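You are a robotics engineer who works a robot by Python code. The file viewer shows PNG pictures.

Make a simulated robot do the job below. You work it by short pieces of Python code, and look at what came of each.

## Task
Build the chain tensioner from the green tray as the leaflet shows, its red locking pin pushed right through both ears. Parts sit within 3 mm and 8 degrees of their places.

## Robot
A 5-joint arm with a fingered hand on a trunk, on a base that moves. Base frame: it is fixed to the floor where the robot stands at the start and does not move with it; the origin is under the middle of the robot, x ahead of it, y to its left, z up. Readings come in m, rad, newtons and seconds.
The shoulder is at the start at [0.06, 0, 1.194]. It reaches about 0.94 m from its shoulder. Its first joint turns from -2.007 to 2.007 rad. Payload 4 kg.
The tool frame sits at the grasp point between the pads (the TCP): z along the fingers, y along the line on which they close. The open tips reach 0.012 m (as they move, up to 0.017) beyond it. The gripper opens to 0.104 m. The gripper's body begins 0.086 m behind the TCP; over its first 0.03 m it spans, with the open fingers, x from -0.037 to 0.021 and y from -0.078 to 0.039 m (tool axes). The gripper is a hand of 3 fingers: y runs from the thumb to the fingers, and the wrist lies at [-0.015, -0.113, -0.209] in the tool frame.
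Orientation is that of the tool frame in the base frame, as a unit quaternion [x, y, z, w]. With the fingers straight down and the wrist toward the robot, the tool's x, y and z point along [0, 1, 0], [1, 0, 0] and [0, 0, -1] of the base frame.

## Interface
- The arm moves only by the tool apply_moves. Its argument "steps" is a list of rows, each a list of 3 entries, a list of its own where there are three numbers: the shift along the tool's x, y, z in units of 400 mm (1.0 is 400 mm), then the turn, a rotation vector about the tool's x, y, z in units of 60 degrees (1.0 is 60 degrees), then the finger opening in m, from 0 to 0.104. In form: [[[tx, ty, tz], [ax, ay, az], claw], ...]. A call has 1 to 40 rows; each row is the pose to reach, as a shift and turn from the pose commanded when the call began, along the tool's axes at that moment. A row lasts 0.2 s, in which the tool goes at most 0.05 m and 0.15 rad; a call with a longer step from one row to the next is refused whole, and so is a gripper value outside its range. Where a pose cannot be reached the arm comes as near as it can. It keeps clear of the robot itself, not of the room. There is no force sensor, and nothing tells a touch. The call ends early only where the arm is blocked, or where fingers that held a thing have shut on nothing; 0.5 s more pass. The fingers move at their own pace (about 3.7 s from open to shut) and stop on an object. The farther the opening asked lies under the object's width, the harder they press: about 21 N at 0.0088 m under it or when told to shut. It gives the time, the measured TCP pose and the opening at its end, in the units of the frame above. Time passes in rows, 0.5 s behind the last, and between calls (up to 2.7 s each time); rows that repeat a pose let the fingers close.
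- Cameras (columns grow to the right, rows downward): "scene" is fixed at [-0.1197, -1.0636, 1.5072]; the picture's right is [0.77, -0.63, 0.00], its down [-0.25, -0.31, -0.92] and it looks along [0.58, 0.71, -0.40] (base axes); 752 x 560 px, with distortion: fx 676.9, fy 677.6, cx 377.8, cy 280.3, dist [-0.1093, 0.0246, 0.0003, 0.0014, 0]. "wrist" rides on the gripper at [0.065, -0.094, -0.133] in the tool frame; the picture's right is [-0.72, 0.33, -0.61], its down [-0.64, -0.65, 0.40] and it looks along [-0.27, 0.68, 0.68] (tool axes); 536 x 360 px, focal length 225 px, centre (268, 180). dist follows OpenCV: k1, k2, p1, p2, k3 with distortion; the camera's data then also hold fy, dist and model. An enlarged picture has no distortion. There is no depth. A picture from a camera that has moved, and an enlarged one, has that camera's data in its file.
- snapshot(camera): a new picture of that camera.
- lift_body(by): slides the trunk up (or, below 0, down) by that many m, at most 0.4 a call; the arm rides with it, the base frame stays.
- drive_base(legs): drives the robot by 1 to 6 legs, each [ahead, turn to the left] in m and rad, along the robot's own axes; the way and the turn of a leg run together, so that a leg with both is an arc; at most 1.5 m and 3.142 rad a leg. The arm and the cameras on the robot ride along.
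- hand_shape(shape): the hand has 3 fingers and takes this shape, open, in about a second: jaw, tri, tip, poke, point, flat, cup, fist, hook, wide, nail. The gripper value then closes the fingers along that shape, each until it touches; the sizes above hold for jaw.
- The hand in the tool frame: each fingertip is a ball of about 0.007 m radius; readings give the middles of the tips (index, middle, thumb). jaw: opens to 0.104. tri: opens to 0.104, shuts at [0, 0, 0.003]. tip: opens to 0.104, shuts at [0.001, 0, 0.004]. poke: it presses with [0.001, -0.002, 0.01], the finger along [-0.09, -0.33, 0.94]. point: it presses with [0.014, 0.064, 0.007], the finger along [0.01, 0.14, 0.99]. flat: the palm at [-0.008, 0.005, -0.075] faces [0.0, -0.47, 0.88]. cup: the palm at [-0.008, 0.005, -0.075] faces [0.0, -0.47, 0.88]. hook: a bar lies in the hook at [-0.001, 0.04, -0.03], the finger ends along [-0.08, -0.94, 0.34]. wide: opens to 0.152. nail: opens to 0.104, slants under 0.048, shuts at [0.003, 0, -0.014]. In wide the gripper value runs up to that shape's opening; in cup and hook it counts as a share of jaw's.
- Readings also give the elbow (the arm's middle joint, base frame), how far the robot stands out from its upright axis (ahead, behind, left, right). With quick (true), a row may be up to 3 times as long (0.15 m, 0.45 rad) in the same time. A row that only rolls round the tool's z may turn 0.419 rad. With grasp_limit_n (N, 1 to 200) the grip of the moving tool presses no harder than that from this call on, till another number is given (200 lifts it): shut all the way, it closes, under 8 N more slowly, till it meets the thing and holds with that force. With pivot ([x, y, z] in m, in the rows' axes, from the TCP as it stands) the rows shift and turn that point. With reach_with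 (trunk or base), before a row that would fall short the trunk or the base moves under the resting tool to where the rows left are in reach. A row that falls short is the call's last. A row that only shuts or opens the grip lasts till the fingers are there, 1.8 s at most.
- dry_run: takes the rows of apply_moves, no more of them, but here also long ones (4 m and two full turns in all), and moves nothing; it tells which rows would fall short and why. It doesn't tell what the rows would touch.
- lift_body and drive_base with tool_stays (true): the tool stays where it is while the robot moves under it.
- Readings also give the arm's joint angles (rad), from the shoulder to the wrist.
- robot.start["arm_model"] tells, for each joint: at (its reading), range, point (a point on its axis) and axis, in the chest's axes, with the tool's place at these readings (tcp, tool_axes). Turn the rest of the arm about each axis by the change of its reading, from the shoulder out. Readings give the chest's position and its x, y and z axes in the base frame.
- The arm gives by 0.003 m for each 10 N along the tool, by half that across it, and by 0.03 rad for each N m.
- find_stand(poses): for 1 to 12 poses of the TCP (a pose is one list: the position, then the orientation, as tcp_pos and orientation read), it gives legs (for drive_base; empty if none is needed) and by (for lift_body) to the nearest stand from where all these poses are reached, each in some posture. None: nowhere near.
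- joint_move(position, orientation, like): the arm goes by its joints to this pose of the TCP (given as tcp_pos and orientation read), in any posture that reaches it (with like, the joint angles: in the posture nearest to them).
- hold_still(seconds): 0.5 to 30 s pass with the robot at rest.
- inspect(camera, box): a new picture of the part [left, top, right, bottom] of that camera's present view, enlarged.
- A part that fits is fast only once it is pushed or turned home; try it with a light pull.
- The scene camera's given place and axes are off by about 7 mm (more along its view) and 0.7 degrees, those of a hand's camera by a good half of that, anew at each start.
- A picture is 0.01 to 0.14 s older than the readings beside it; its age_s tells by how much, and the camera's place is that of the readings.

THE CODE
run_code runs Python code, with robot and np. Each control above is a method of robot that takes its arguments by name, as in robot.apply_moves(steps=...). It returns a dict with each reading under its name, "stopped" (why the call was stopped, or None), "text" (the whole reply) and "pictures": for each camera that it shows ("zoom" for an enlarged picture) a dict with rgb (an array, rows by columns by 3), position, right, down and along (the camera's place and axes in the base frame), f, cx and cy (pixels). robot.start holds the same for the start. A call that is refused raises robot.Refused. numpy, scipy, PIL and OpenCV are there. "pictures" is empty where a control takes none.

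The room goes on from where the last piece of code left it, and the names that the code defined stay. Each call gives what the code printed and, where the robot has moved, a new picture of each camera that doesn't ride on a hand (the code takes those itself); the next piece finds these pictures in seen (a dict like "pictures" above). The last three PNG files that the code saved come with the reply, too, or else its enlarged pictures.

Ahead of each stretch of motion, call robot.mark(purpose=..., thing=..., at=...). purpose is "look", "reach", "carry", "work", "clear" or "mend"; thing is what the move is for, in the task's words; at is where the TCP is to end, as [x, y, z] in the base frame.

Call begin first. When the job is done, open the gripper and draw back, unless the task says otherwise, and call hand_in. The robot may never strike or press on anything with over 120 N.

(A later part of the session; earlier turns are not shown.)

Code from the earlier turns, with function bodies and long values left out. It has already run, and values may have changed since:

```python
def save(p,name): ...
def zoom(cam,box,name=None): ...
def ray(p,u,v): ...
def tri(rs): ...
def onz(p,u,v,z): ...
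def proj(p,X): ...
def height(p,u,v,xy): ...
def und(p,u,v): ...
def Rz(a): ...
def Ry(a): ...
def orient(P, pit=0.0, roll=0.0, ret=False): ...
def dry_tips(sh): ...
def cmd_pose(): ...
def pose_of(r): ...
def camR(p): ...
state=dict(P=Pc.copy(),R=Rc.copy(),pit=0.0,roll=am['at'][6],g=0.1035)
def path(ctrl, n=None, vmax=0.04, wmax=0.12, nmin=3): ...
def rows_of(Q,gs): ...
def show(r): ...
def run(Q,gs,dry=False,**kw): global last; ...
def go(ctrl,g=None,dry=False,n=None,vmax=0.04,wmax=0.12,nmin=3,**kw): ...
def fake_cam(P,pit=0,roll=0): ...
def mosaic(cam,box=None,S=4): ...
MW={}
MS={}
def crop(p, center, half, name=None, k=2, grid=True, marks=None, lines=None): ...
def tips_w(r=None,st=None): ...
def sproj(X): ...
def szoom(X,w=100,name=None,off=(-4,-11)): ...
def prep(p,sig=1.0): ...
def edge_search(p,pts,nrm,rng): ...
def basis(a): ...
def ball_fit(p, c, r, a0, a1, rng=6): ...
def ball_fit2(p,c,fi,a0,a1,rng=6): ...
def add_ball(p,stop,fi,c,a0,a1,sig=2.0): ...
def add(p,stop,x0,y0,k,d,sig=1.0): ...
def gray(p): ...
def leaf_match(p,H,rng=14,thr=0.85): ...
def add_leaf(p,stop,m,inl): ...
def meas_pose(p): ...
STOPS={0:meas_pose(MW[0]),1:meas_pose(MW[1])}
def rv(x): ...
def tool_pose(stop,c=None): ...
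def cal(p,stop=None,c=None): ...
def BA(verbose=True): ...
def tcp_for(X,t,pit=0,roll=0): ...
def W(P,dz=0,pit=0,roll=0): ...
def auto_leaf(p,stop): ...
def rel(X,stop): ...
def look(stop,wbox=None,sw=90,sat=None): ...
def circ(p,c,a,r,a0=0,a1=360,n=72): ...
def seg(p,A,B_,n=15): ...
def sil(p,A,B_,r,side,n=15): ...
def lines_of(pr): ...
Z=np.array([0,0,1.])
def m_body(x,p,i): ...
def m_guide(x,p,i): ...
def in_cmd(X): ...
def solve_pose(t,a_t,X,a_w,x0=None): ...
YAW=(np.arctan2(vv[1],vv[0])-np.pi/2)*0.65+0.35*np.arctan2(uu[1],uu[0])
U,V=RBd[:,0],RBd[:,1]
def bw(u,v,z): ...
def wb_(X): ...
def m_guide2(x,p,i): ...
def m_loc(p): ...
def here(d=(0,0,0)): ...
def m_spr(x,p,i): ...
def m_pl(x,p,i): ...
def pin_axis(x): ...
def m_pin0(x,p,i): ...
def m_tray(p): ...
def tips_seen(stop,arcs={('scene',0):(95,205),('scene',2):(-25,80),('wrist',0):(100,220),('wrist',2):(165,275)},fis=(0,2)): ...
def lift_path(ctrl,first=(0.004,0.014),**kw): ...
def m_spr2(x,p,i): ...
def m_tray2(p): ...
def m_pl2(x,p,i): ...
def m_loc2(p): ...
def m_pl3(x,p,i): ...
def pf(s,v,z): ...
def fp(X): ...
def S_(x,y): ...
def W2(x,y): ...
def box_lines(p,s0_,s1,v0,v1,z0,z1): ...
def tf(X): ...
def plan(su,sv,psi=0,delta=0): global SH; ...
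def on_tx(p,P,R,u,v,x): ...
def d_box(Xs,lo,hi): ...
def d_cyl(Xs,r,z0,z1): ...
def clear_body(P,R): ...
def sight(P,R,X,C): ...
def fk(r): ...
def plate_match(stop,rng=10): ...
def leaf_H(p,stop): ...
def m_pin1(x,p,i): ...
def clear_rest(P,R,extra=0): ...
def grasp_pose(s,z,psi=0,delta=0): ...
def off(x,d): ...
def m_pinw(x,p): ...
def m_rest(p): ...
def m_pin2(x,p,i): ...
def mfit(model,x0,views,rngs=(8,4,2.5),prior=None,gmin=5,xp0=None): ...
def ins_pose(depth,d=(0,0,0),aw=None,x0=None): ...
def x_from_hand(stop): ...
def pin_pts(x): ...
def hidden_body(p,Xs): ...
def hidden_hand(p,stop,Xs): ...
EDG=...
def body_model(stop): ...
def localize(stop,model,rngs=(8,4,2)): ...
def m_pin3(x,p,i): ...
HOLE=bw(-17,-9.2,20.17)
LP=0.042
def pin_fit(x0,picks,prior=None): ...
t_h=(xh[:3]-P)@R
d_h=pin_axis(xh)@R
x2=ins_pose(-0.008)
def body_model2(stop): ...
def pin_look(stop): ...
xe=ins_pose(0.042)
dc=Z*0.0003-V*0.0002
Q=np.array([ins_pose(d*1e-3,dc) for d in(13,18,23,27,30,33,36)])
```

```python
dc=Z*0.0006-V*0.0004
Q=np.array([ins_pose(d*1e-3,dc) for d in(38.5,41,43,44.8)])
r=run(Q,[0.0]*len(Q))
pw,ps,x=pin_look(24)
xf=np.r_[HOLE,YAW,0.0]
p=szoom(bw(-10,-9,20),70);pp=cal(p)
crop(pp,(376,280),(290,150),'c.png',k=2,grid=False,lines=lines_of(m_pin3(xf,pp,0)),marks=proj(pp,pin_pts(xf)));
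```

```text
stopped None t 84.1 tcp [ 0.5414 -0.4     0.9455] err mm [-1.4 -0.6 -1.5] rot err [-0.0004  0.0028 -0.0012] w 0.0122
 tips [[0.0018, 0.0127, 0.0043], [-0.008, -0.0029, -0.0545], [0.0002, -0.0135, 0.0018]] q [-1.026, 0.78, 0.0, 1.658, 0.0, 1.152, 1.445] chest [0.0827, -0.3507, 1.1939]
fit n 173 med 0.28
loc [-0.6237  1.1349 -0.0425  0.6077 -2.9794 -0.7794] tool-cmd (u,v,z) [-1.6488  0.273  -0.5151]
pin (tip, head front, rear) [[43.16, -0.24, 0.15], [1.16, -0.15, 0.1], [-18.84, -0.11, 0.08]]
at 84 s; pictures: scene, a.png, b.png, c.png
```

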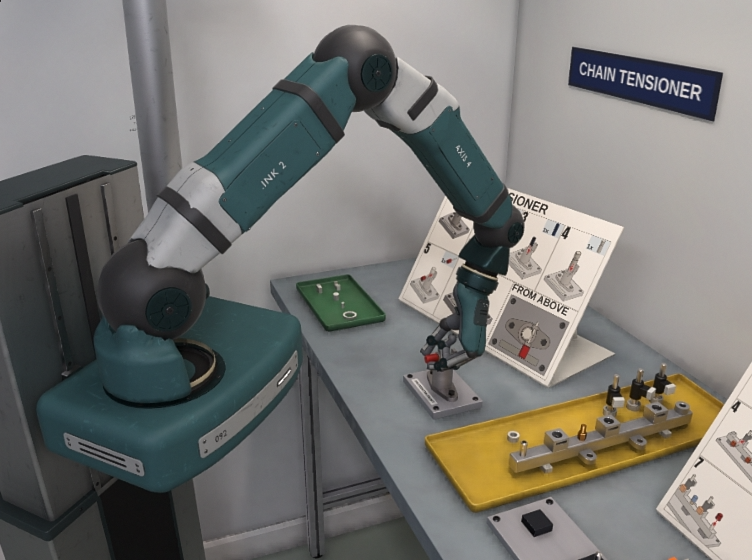

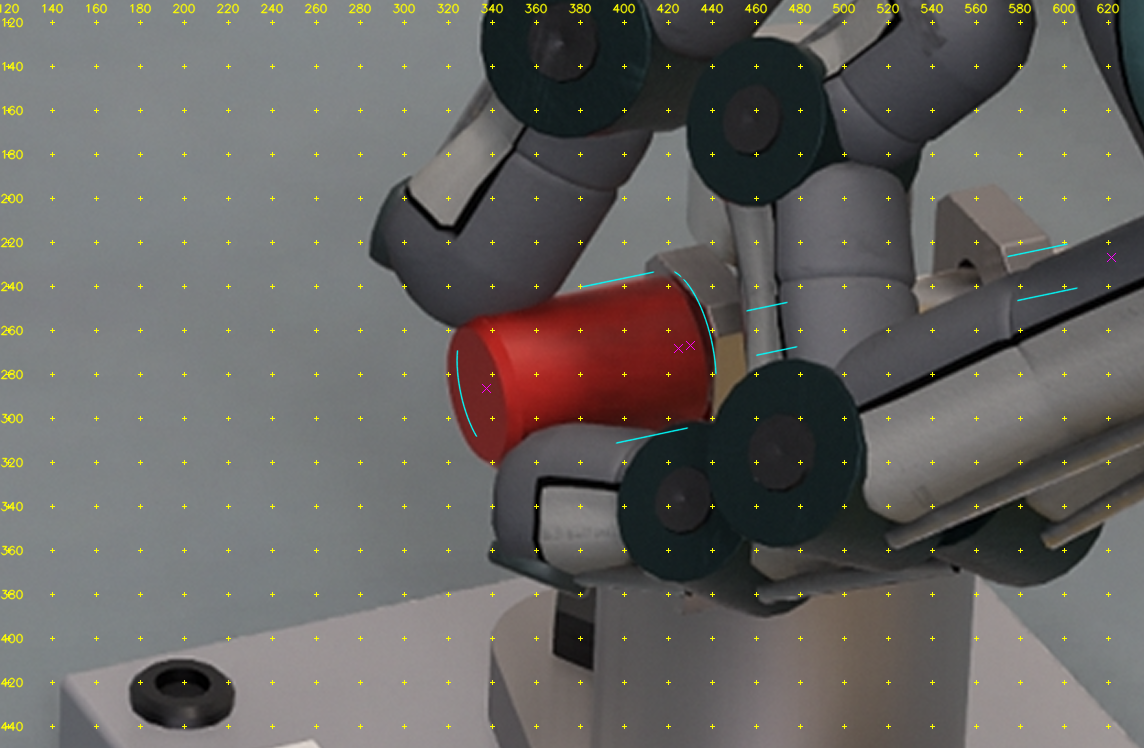

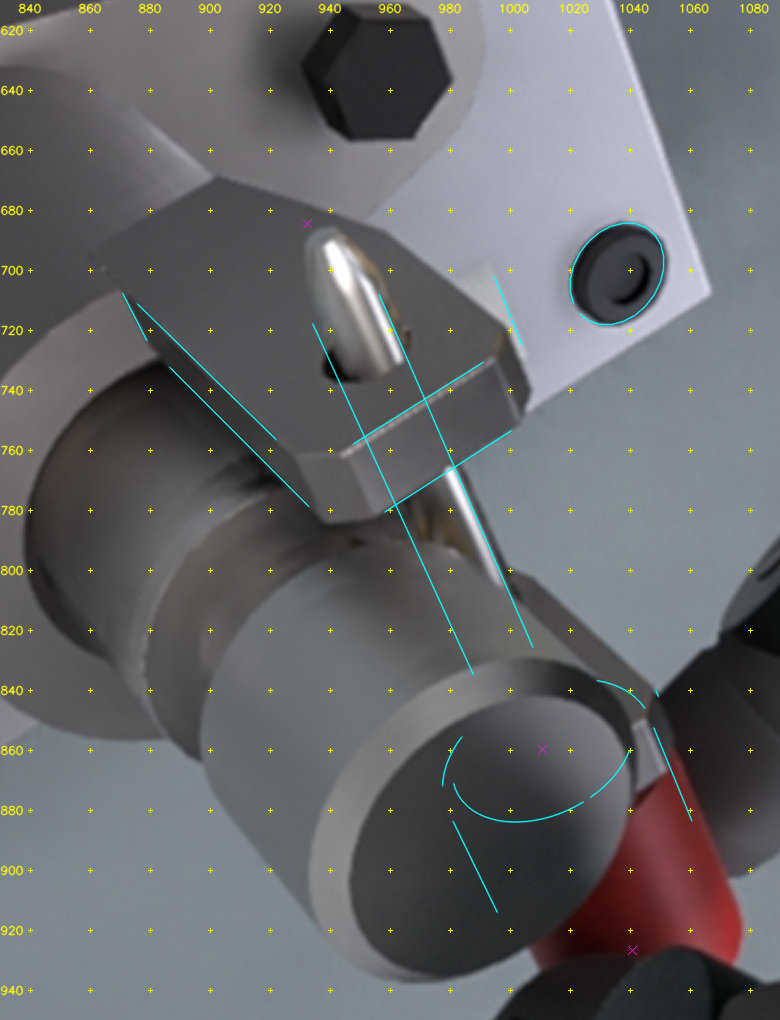

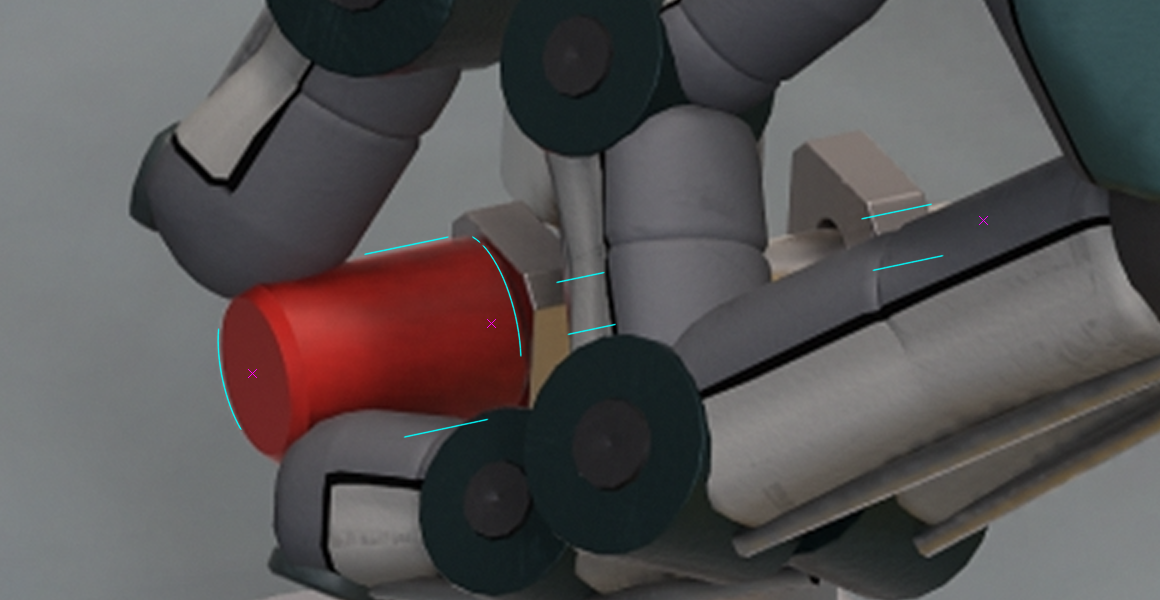

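```python
def pin_depth(name=None):
    pp=cal(szoom(bw(-10,-9,20),70))
    def m(x,p,i):
        c=HOLE+U*x[0]+Z*x[1];return [sil(p,c-U*.002,c-U*.009,.007,1,10),circ(p,c-U*.020,U,.006,100,235)]
    best=None
    im=np.asarray(pp['rgb']).astype(int);red=(im[...,0]>70)&(im[...,0]>2*im[...,1]);red[:200]=False;red[380:]=False;red[:,500:]=False
    xs_=np.where(red.sum(0)>3)[0].min();d0=(xs_-circ(pp,HOLE-U*.02,U,.006)[0][:,0].min())/(proj(pp,HOLE+U*.001)-proj(pp,HOLE))[0]*1e-3
    x=mfit(m,[d0,0],[pp],rngs=(4,2));print('head gap to ear mm',-x[0]*1e3,'dz',x[1]*1e3,'first guess',-d0*1e3)
    if name: crop(pp,(376,280),(290,170),name,k=2,grid=False,lines=lines_of(m_pin3(xf,pp,0)[4:]),marks=proj(pp,pin_pts(xf)))
    return x
pin_depth()
Q=np.array([ins_pose(d*1e-3,dc) for d in(43,41)])
r=run(Q,[0.0]*len(Q))
pw,ps,x=pin_look(25)
pin_depth('c.png')
```

```text
fit n 27 med 0.07
head gap to ear mm -0.3012090191339674 dz -0.44569765116283205 first guess -0.3247578814214763
stopped None t 85.0 tcp [ 0.5377 -0.3979  0.9467] err mm [-1.5  0.4 -0.3] rot err [ 0.0023  0.0005 -0.0023] w 0.0113
 tips [[0.0018, 0.0106, 0.0033], [-0.0081, -0.0028, -0.0577], [0.0012, -0.0134, 0.003]] q [-1.028, 0.773, 0.0, 1.67, 0.0, 1.147, 1.447] chest [0.083, -0.351, 1.1939]
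fit n 177 med 0.27
loc [ 0.3253  0.3126 -0.2228  0.372  -3.3072 -0.6273] tool-cmd (u,v,z) [-0.1994  0.0561 -0.1563]
pin (tip, head front, rear) [[40.82, -0.46, 0.55], [-1.18, -0.37, 0.48], [-21.18, -0.33, 0.44]]
fit n 27 med 0.22
head gap to ear mm 1.702183715923446 dz -0.1613237996718363 first guess 1.6980099449817425
at 85 s; pictures: scene, a.png, b.png, c.png
```

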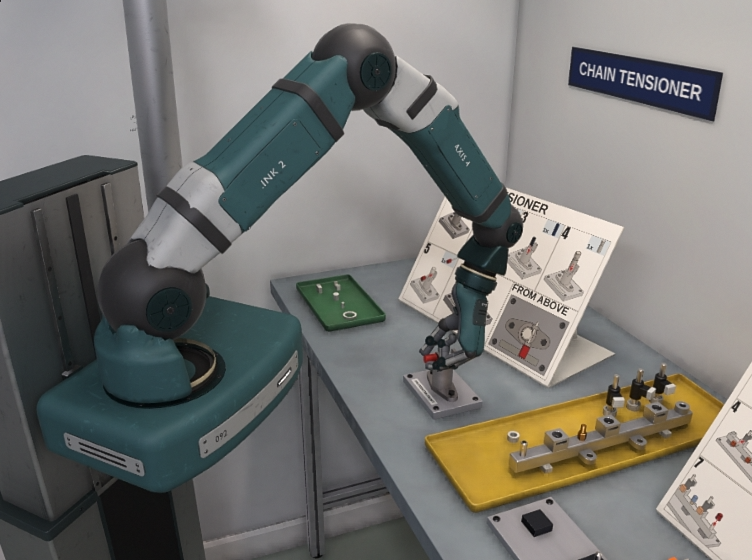

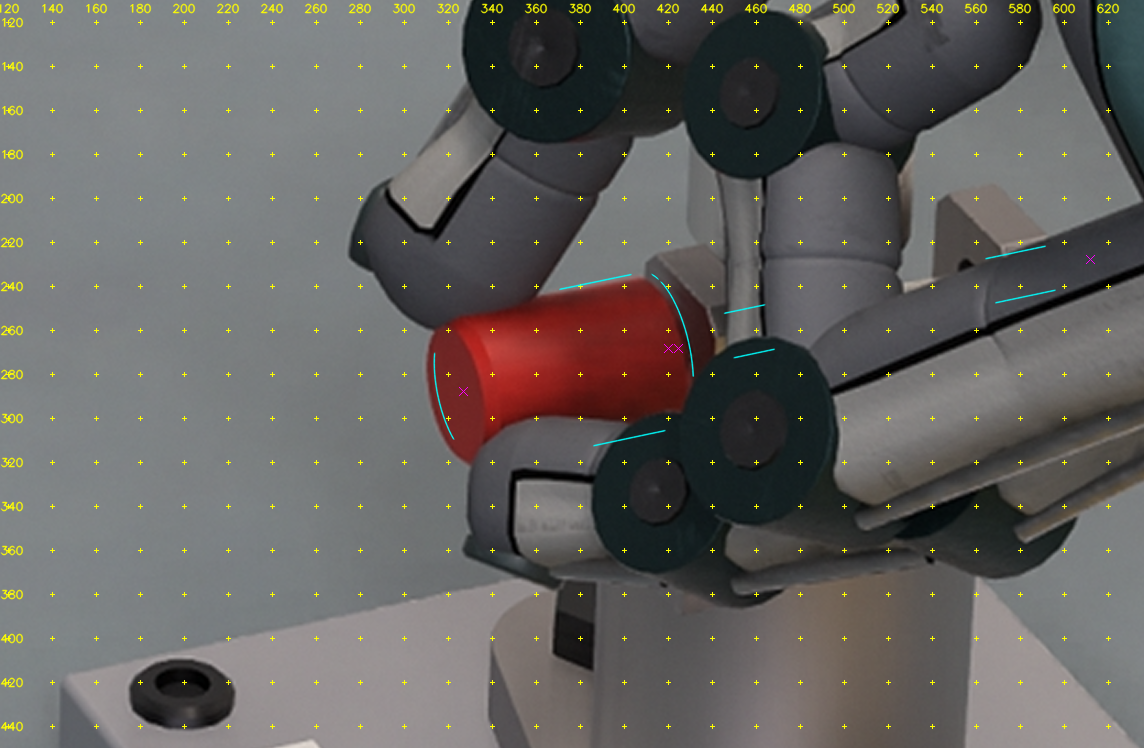

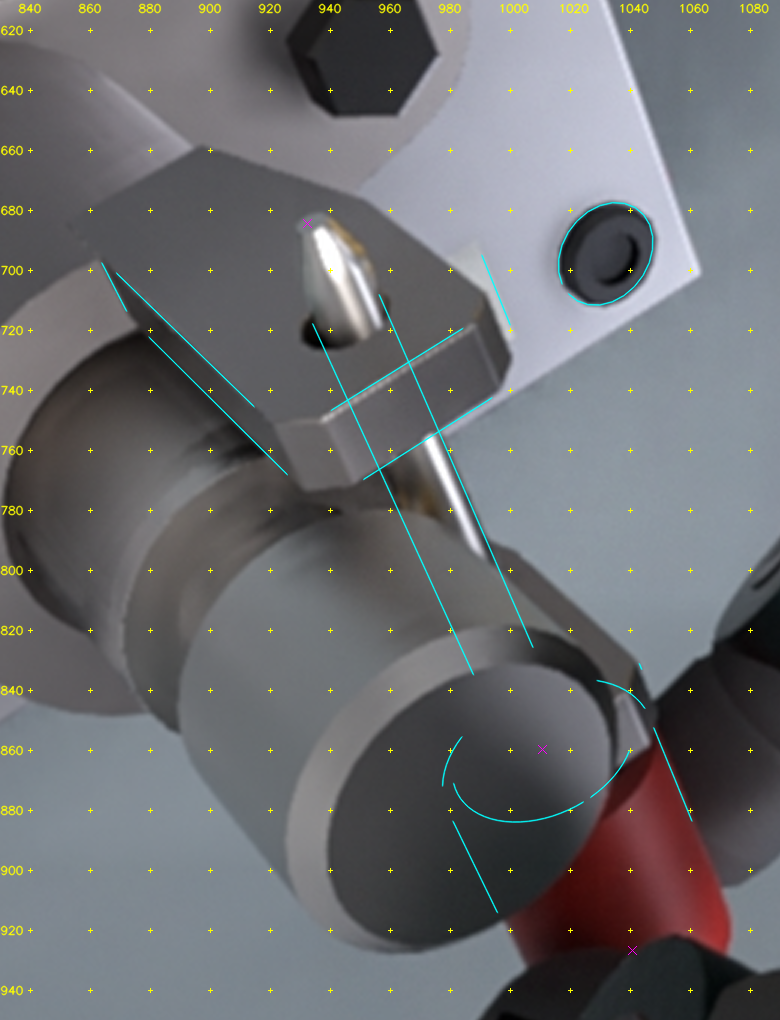

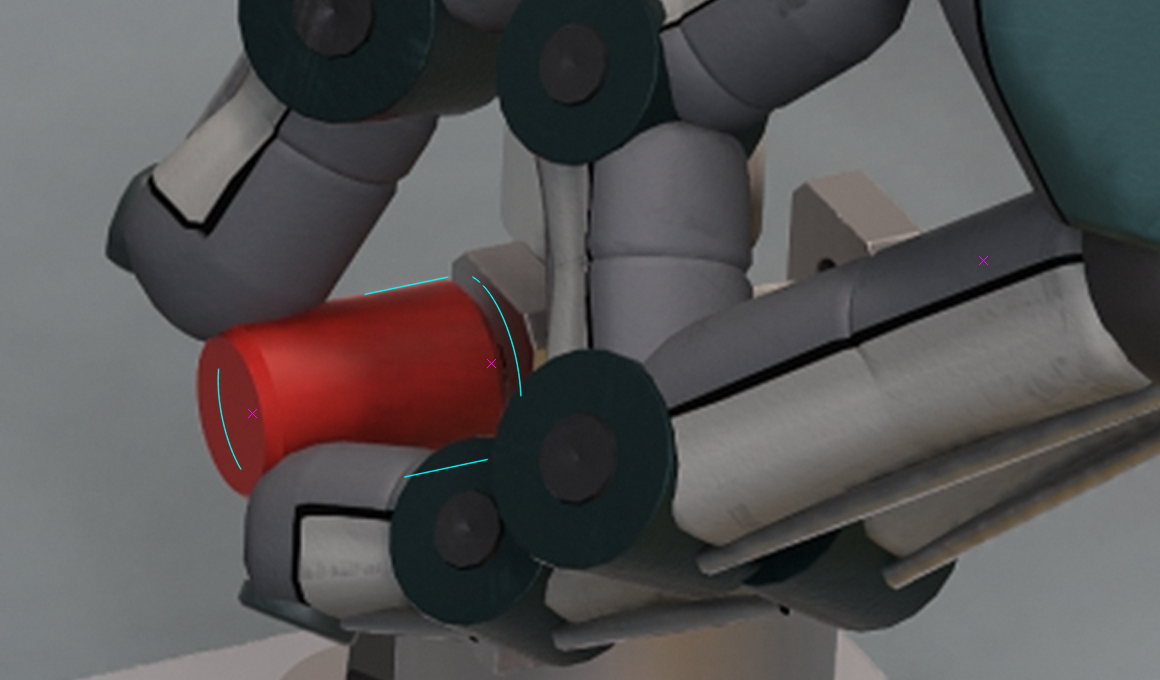

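```python
dc=Z*0.0002-V*0.0001
Q=np.array([ins_pose(d*1e-3,dc) for d in(43,45,47)])
r=run(Q,[0.0]*len(Q),grasp_limit_n=20)
pw,ps,x=pin_look(26);pin_depth('c.png')
```

```text
stopped None t 86.1 tcp [ 0.5429 -0.3992  0.9462] err mm [-2.1  0.6 -0.4] rot err [-0.0006  0.0047 -0.0005] w 0.0081
 tips [[0.0008, 0.0102, 0.0036], [-0.0081, -0.0028, -0.0577], [-0.0014, -0.0118, 0.0027]] q [-1.028, 0.785, 0.0, 1.649, 0.0, 1.159, 1.445] chest [0.0811, -0.3495, 1.1944]
fit n 178 med 0.25
loc [-0.741   0.4715 -0.4589  0.7548 -1.153  -0.8018] tool-cmd (u,v,z) [-2.8564  0.4245 -0.1968]
pin (tip, head front, rear) [[44.13, 0.28, -0.15], [2.13, 0.31, -0.04], [-17.87, 0.33, 0.01]]
fit n 26 med 0.03
head gap to ear mm 0.266172167060444 dz -0.17611460123157982 first guess 0.1809340751793284
at 86 s; pictures: scene, a.png, b.png, c.png
```

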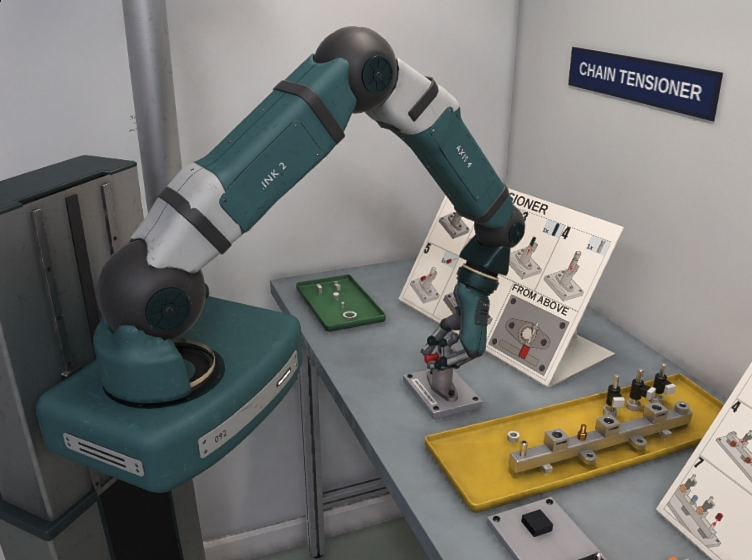

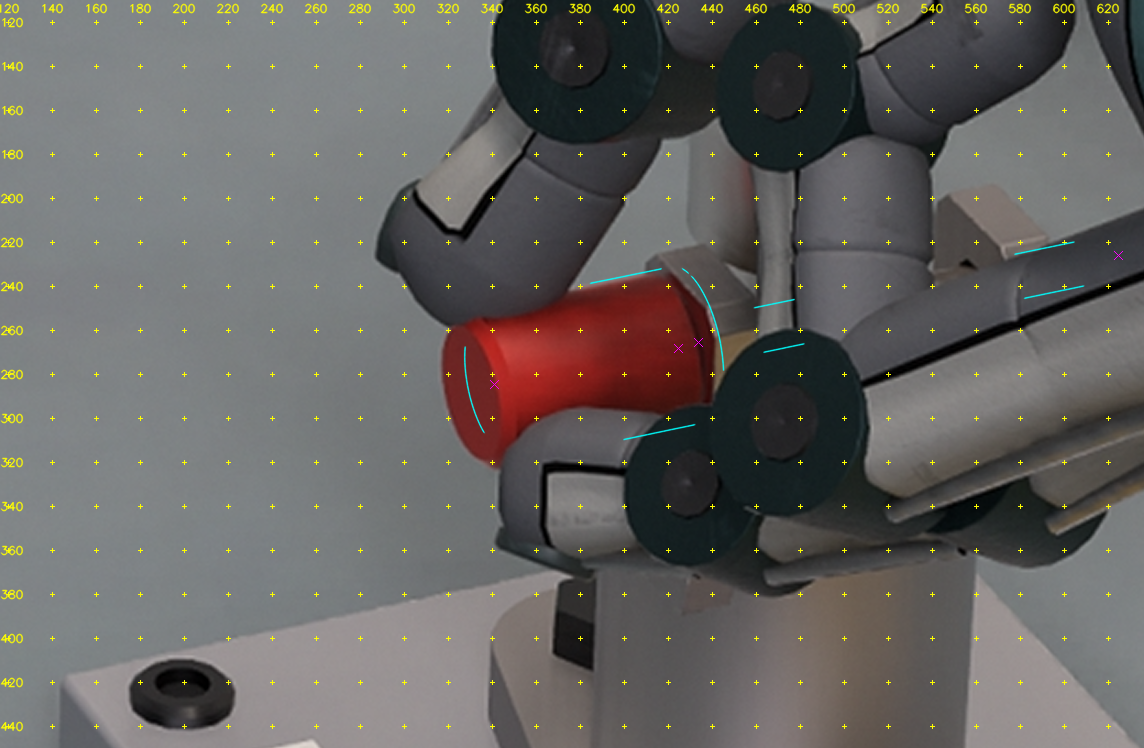

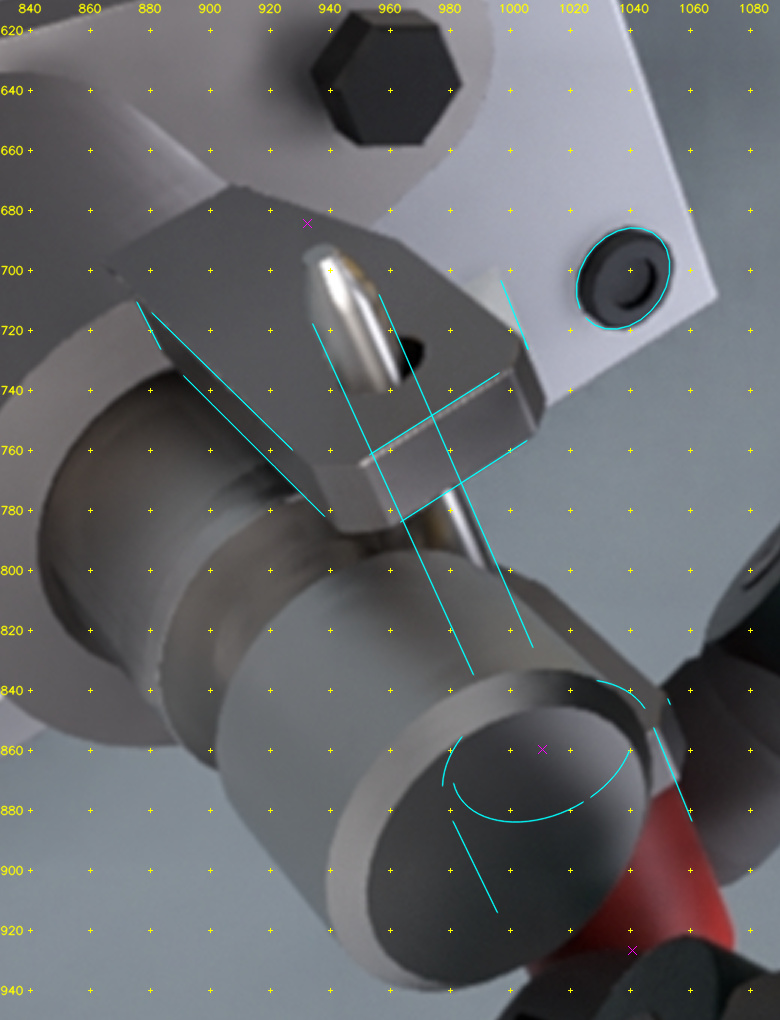

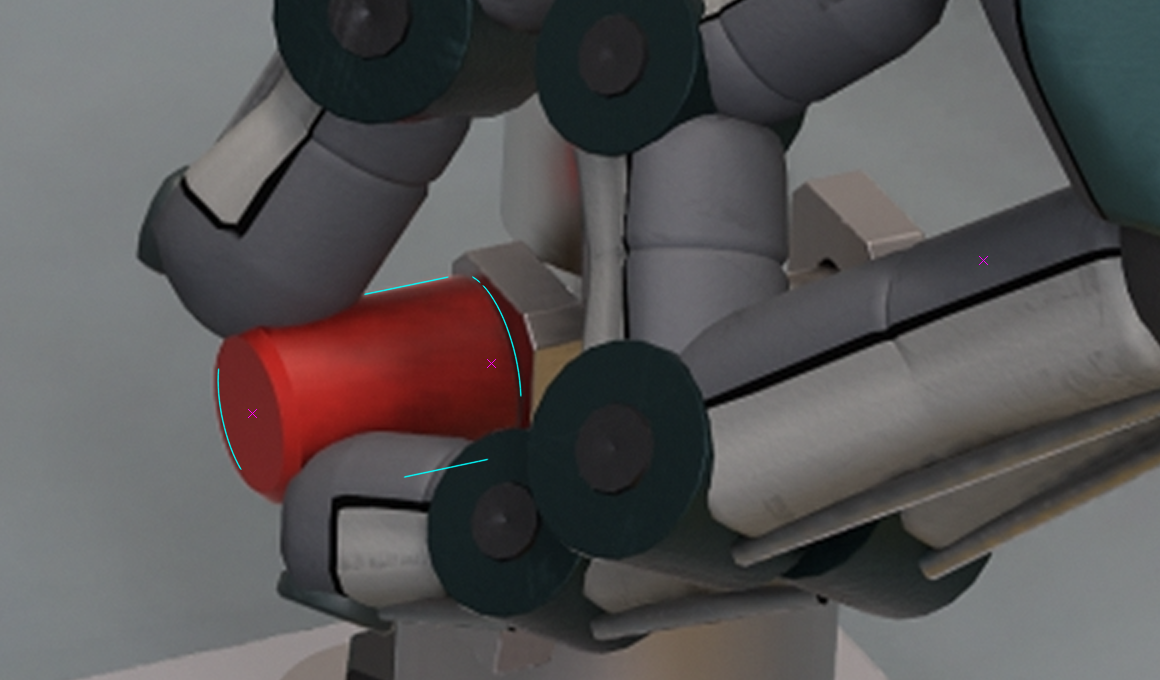

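```python
Q=np.array([ins_pose(d*1e-3,dc) for d in(44.5,42.3)])
r=run(Q,[0.0]*len(Q),grasp_limit_n=9)
pw,ps,x=pin_look(27);pin_depth('c.png')
```

```text
stopped None t 87.0 tcp [ 0.5404 -0.399   0.9471] err mm [-0.1 -0.6  0.5] rot err [ 0.0009 -0.     -0.    ] w 0.0085
 tips [[0.0008, 0.0102, 0.0036], [-0.0084, -0.0028, -0.0593], [0.0014, -0.0132, 0.0029]] q [-1.028, 0.775, 0.0, 1.665, 0.0, 1.148, 1.447] chest [0.0837, -0.3503, 1.195]
fit n 178 med 0.26
loc [-0.6748  0.0714  0.0099  0.8618 -2.3914 -1.0563] tool-cmd (u,v,z) [-0.3064 -0.3533  0.8543]
pin (tip, head front, rear) [[42.01, -0.56, 1.18], [0.01, -0.48, 1.09], [-19.99, -0.44, 1.05]]
fit n 27 med 0.16
head gap to ear mm 1.8781273818719657 dz 0.4442859164975883 first guess 1.8665739305153441
at 87 s; pictures: scene, a.png, b.png, c.png
```

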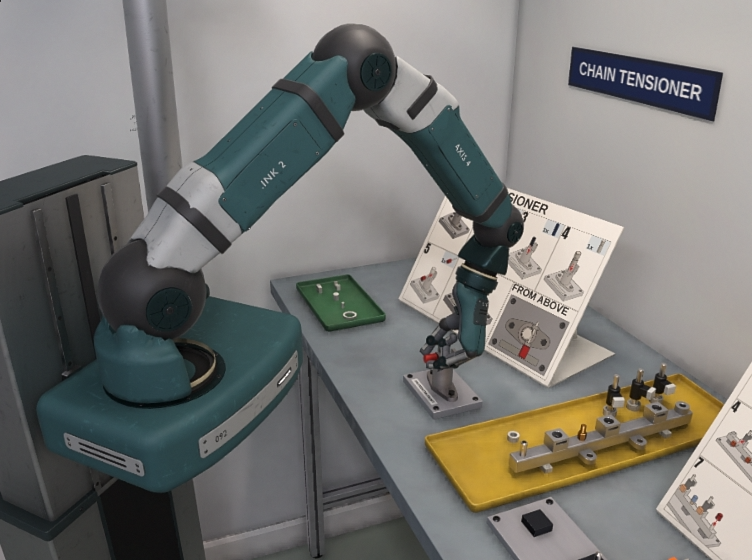

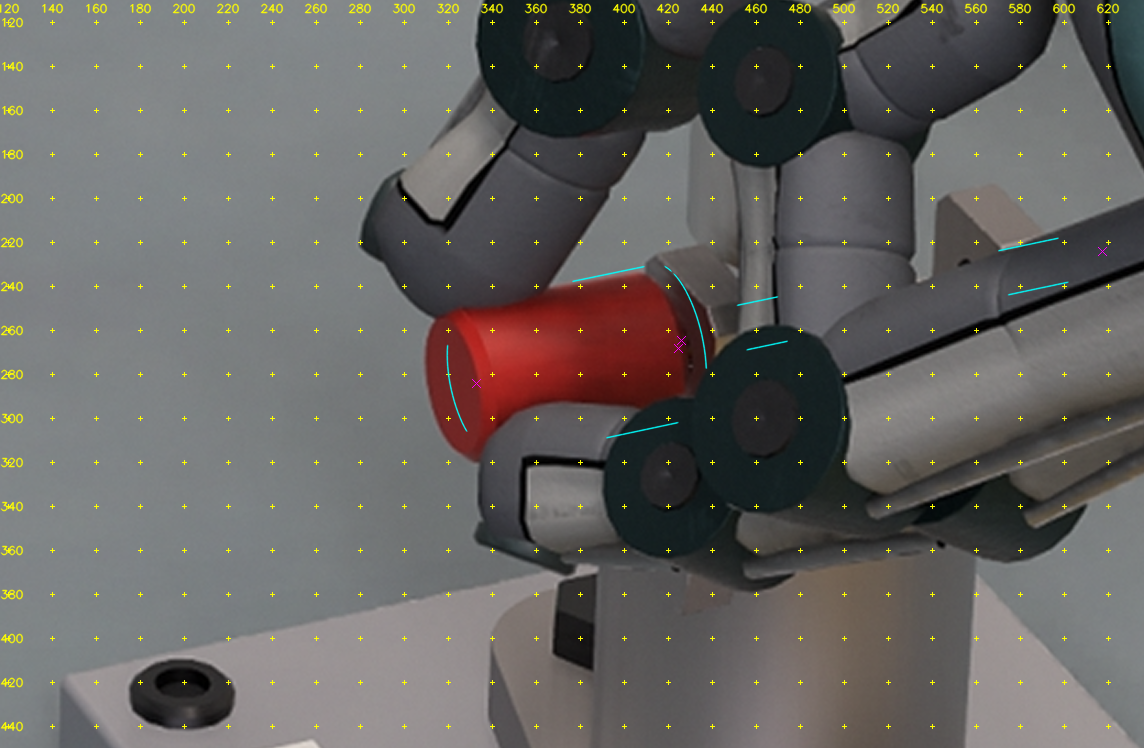

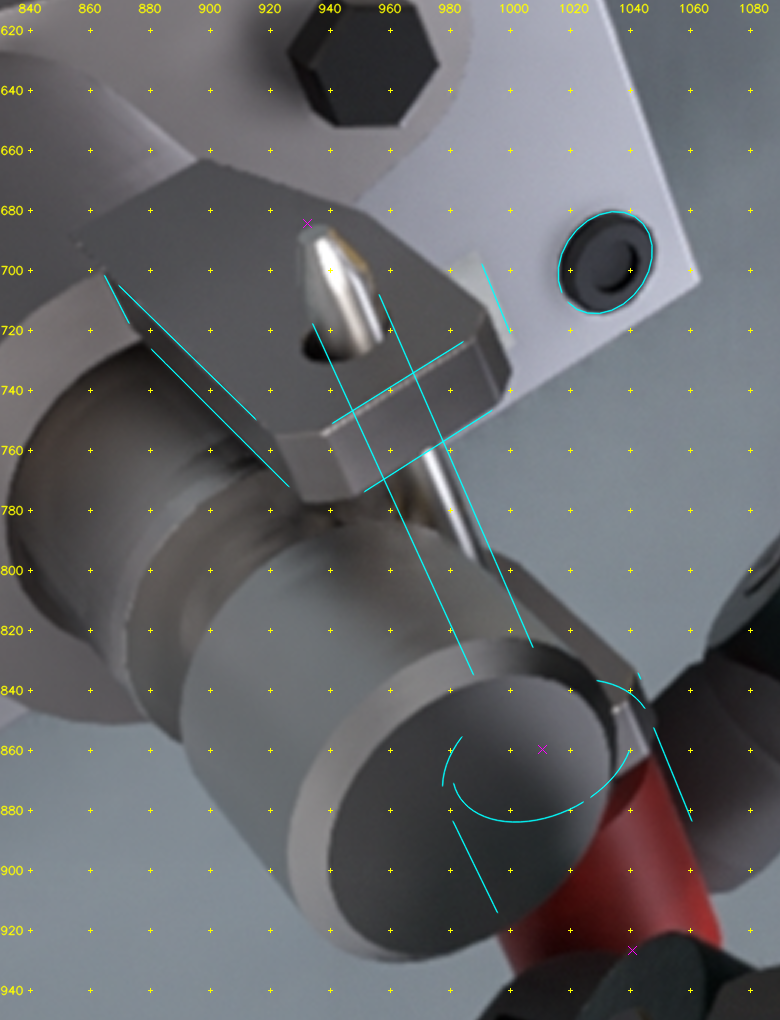

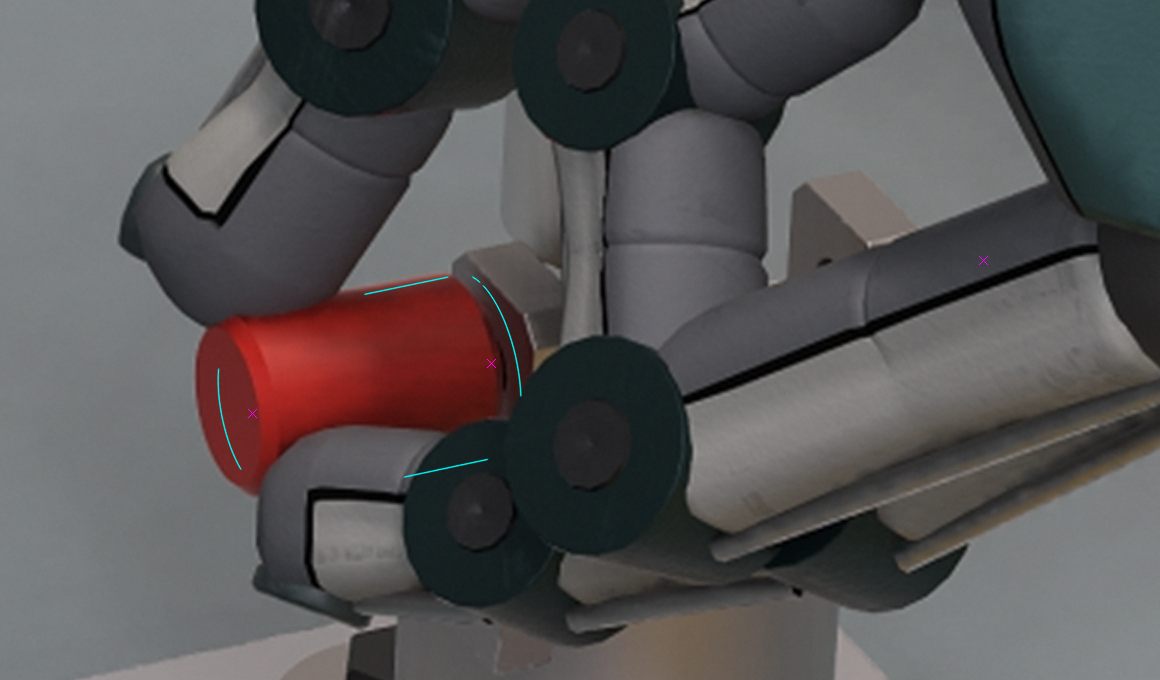

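```python
dc=-Z*0.0002
Q=np.array([ins_pose(d*1e-3,dc) for d in(44,45.2)])
r=run(Q,[0.0]*len(Q))
g=pin_depth('a.png');assert g[0]>-0.0008
Pend=state['P']-U*0.06+Z*0.12
robot.mark(purpose='clear',thing='red locking pin',at=[float(v) for v in Pend])
r=run(np.array([here()]),[0.028])
pin_depth('b.png')
```

```text
stopped None t 87.9 tcp [ 0.5423 -0.3983  0.9465] err mm [-1.   0.9  0.3] rot err [0.0003 0.002  0.0006] w 0.0079
 tips [[0.0016, 0.011, 0.0045], [-0.0092, -0.0033, -0.0562], [0.0021, -0.0137, 0.003]] q [-1.028, 0.784, 0.0, 1.653, 0.0, 1.155, 1.445] chest [0.0833, -0.3503, 1.195]
fit n 27 med 0.09
head gap to ear mm 0.4125322019181221 dz -0.5567794546047179 first guess 0.34949806071293005
stopped None t 89.2 tcp [ 0.5449 -0.4003  0.9452] err mm [ 1.6 -1.1 -1. ] rot err [ 0.0017  0.0026 -0.0016] w 0.0275
 tips [[-0.0005, 0.0221, 0.004], [-0.0087, -0.0031, -0.0487], [0.0001, -0.0218, 0.0037]] q [-1.026, 0.784, 0.0, 1.651, 0.0, 1.155, 1.445] chest [0.0836, -0.3503, 1.195]
fit n 27 med 0.18
head gap to ear mm 0.45471380557029323 dz -0.810291298854828 first guess 0.34949806071293005
at 89 s; pictures: scene, a.png, b.png
```

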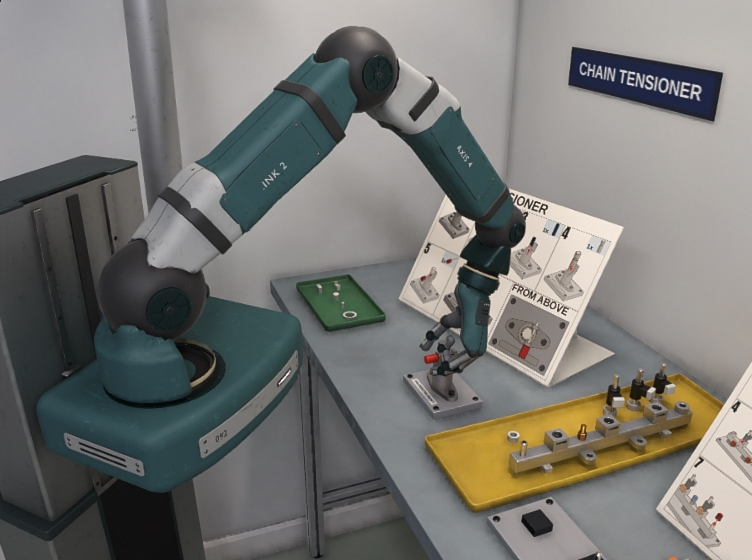

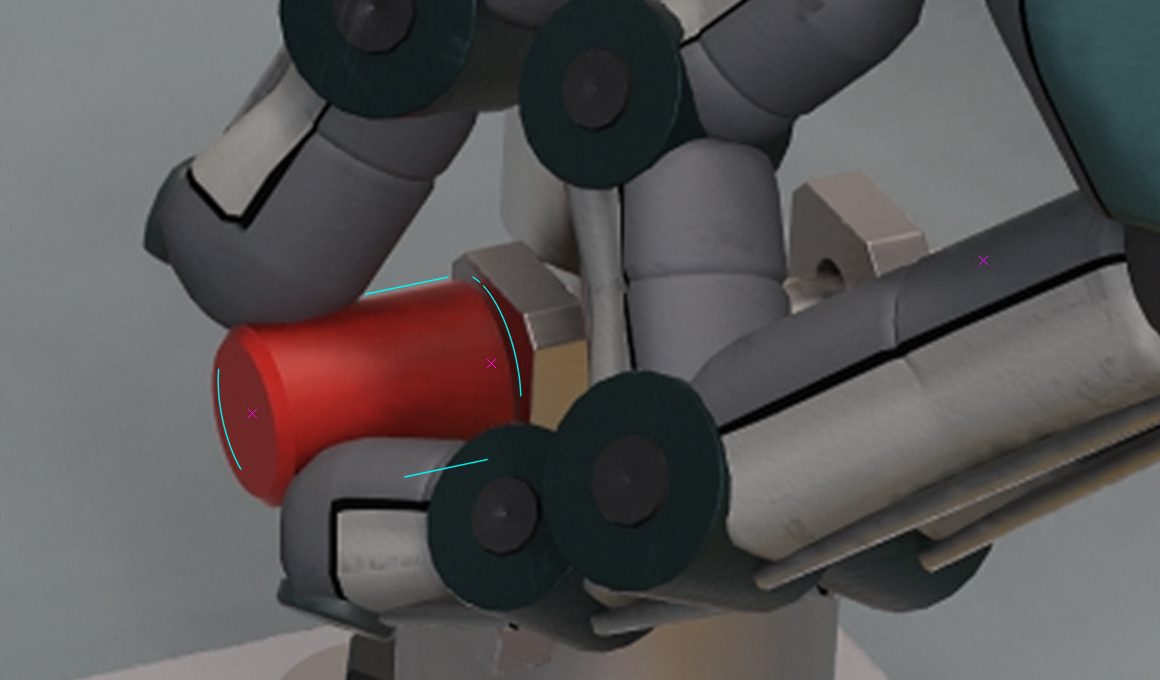

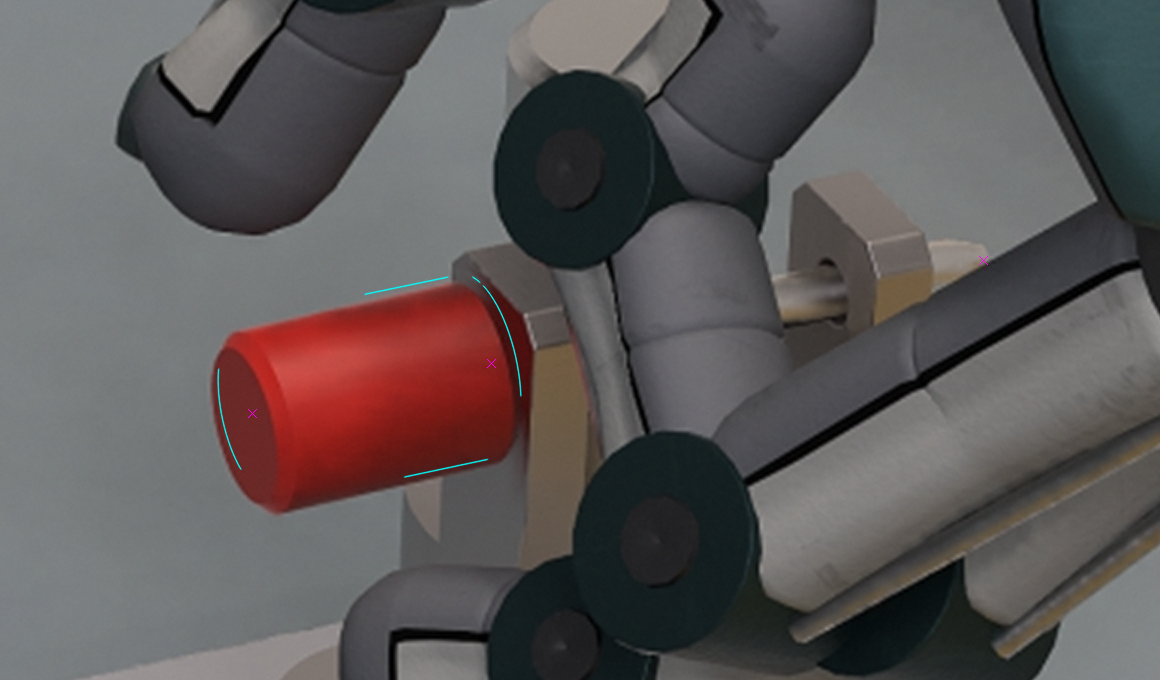

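```python
Q=path([here(-U*0.045),here(-U*0.06+Z*0.02),here(-U*0.06+Z*0.12)],vmax=0.03)
print([wb_(q[:3]).round().tolist() for q in Q])
r=run(Q,[0.034]+[0.06]*(len(Q)-1))
pin_depth()
p=szoom(bw(0,0,5),90);pp=cal(p)
xpl=mfit(lambda x,p,i:m_pl3(np.r_[bw(x[0]*1e3,0,x[1]*1e3),.0156,.0244],p,1),[0,0.0402],[pp],rngs=(5,2));print('plunger u, top',xpl*1e3)
crop(pp,(376,280),(300,270),'a.png',k=1.7,grid=False)
wz=robot.snapshot(camera='wrist')['pictures']['wrist'];c=proj(wz,bw(0,0,10));print(c)
zoom('wrist',[int(c[0]-55),int(c[1]-40),int(c[0]+55),int(c[1]+40)],'b.png')
zoom('scene',[285,255,395,340],'c.png');
```

```text
[[-34.0, -13.0, 25.0], [-48.0, -13.0, 25.0], [-70.0, -13.0, 28.0], [-86.0, -13.0, 48.0], [-88.0, -13.0, 76.0], [-89.0, -13.0, 103.0], [-89.0, -13.0, 126.0], [-89.0, -13.0, 140.0], [-89.0, -13.0, 144.0]]
stopped None t 91.4 tcp [ 0.4853 -0.3799  1.0664] err mm [-0.8  1.2  0.2] rot err [ 0.0001 -0.0019 -0.0005] w 0.0591
 tips [[0.0009, 0.0368, 0.0036], [-0.009, -0.0041, -0.0474], [0.0, -0.0376, 0.0033]] q [-1.065, 0.429, 0.0, 1.859, 0.0, 1.3, 1.445] chest [0.0837, -0.3503, 1.195]
fit n 27 med 0.15
head gap to ear mm 0.47559264925013495 dz -0.7373418036003029 first guess 0.34949806071293005
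fit n 56 med 0.04
plunger u, top [-0.6032 40.0358]
[156.4813  95.7304]
at 91 s; pictures: scene, a.png, b.png, c.png
```

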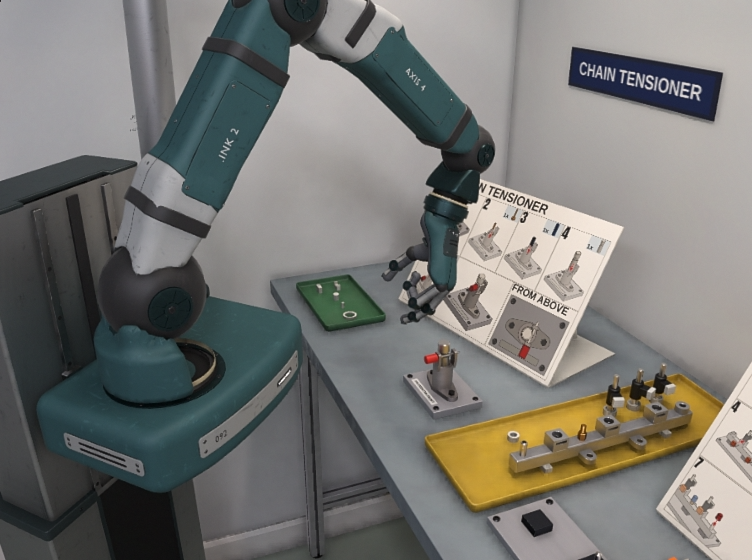

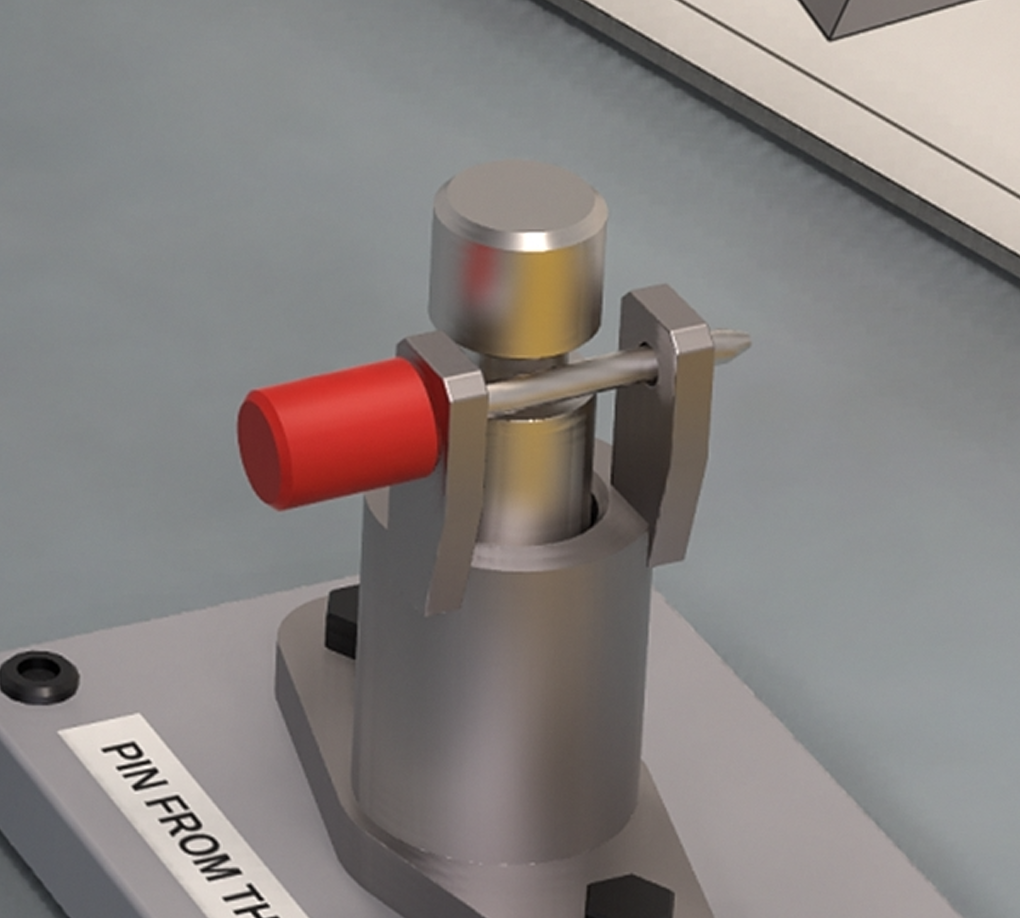

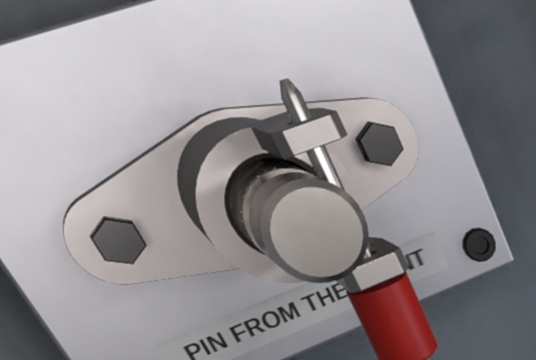

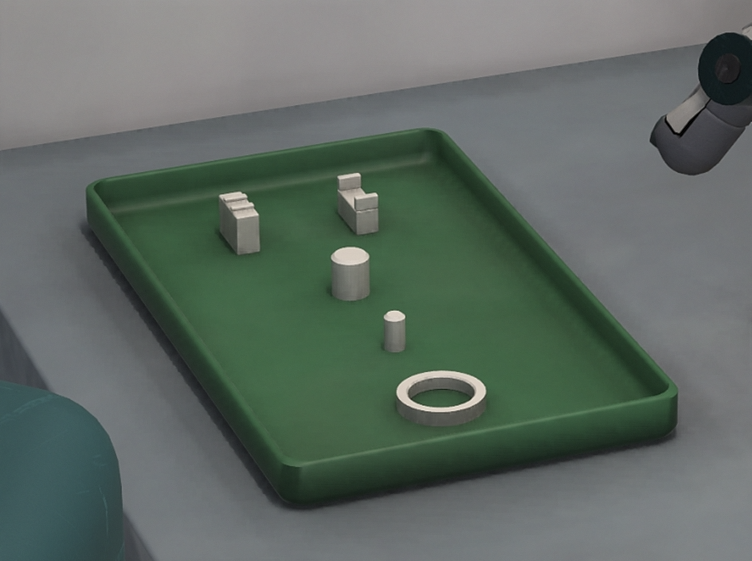

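Request:
hand_in()

```text
Handed in.
```

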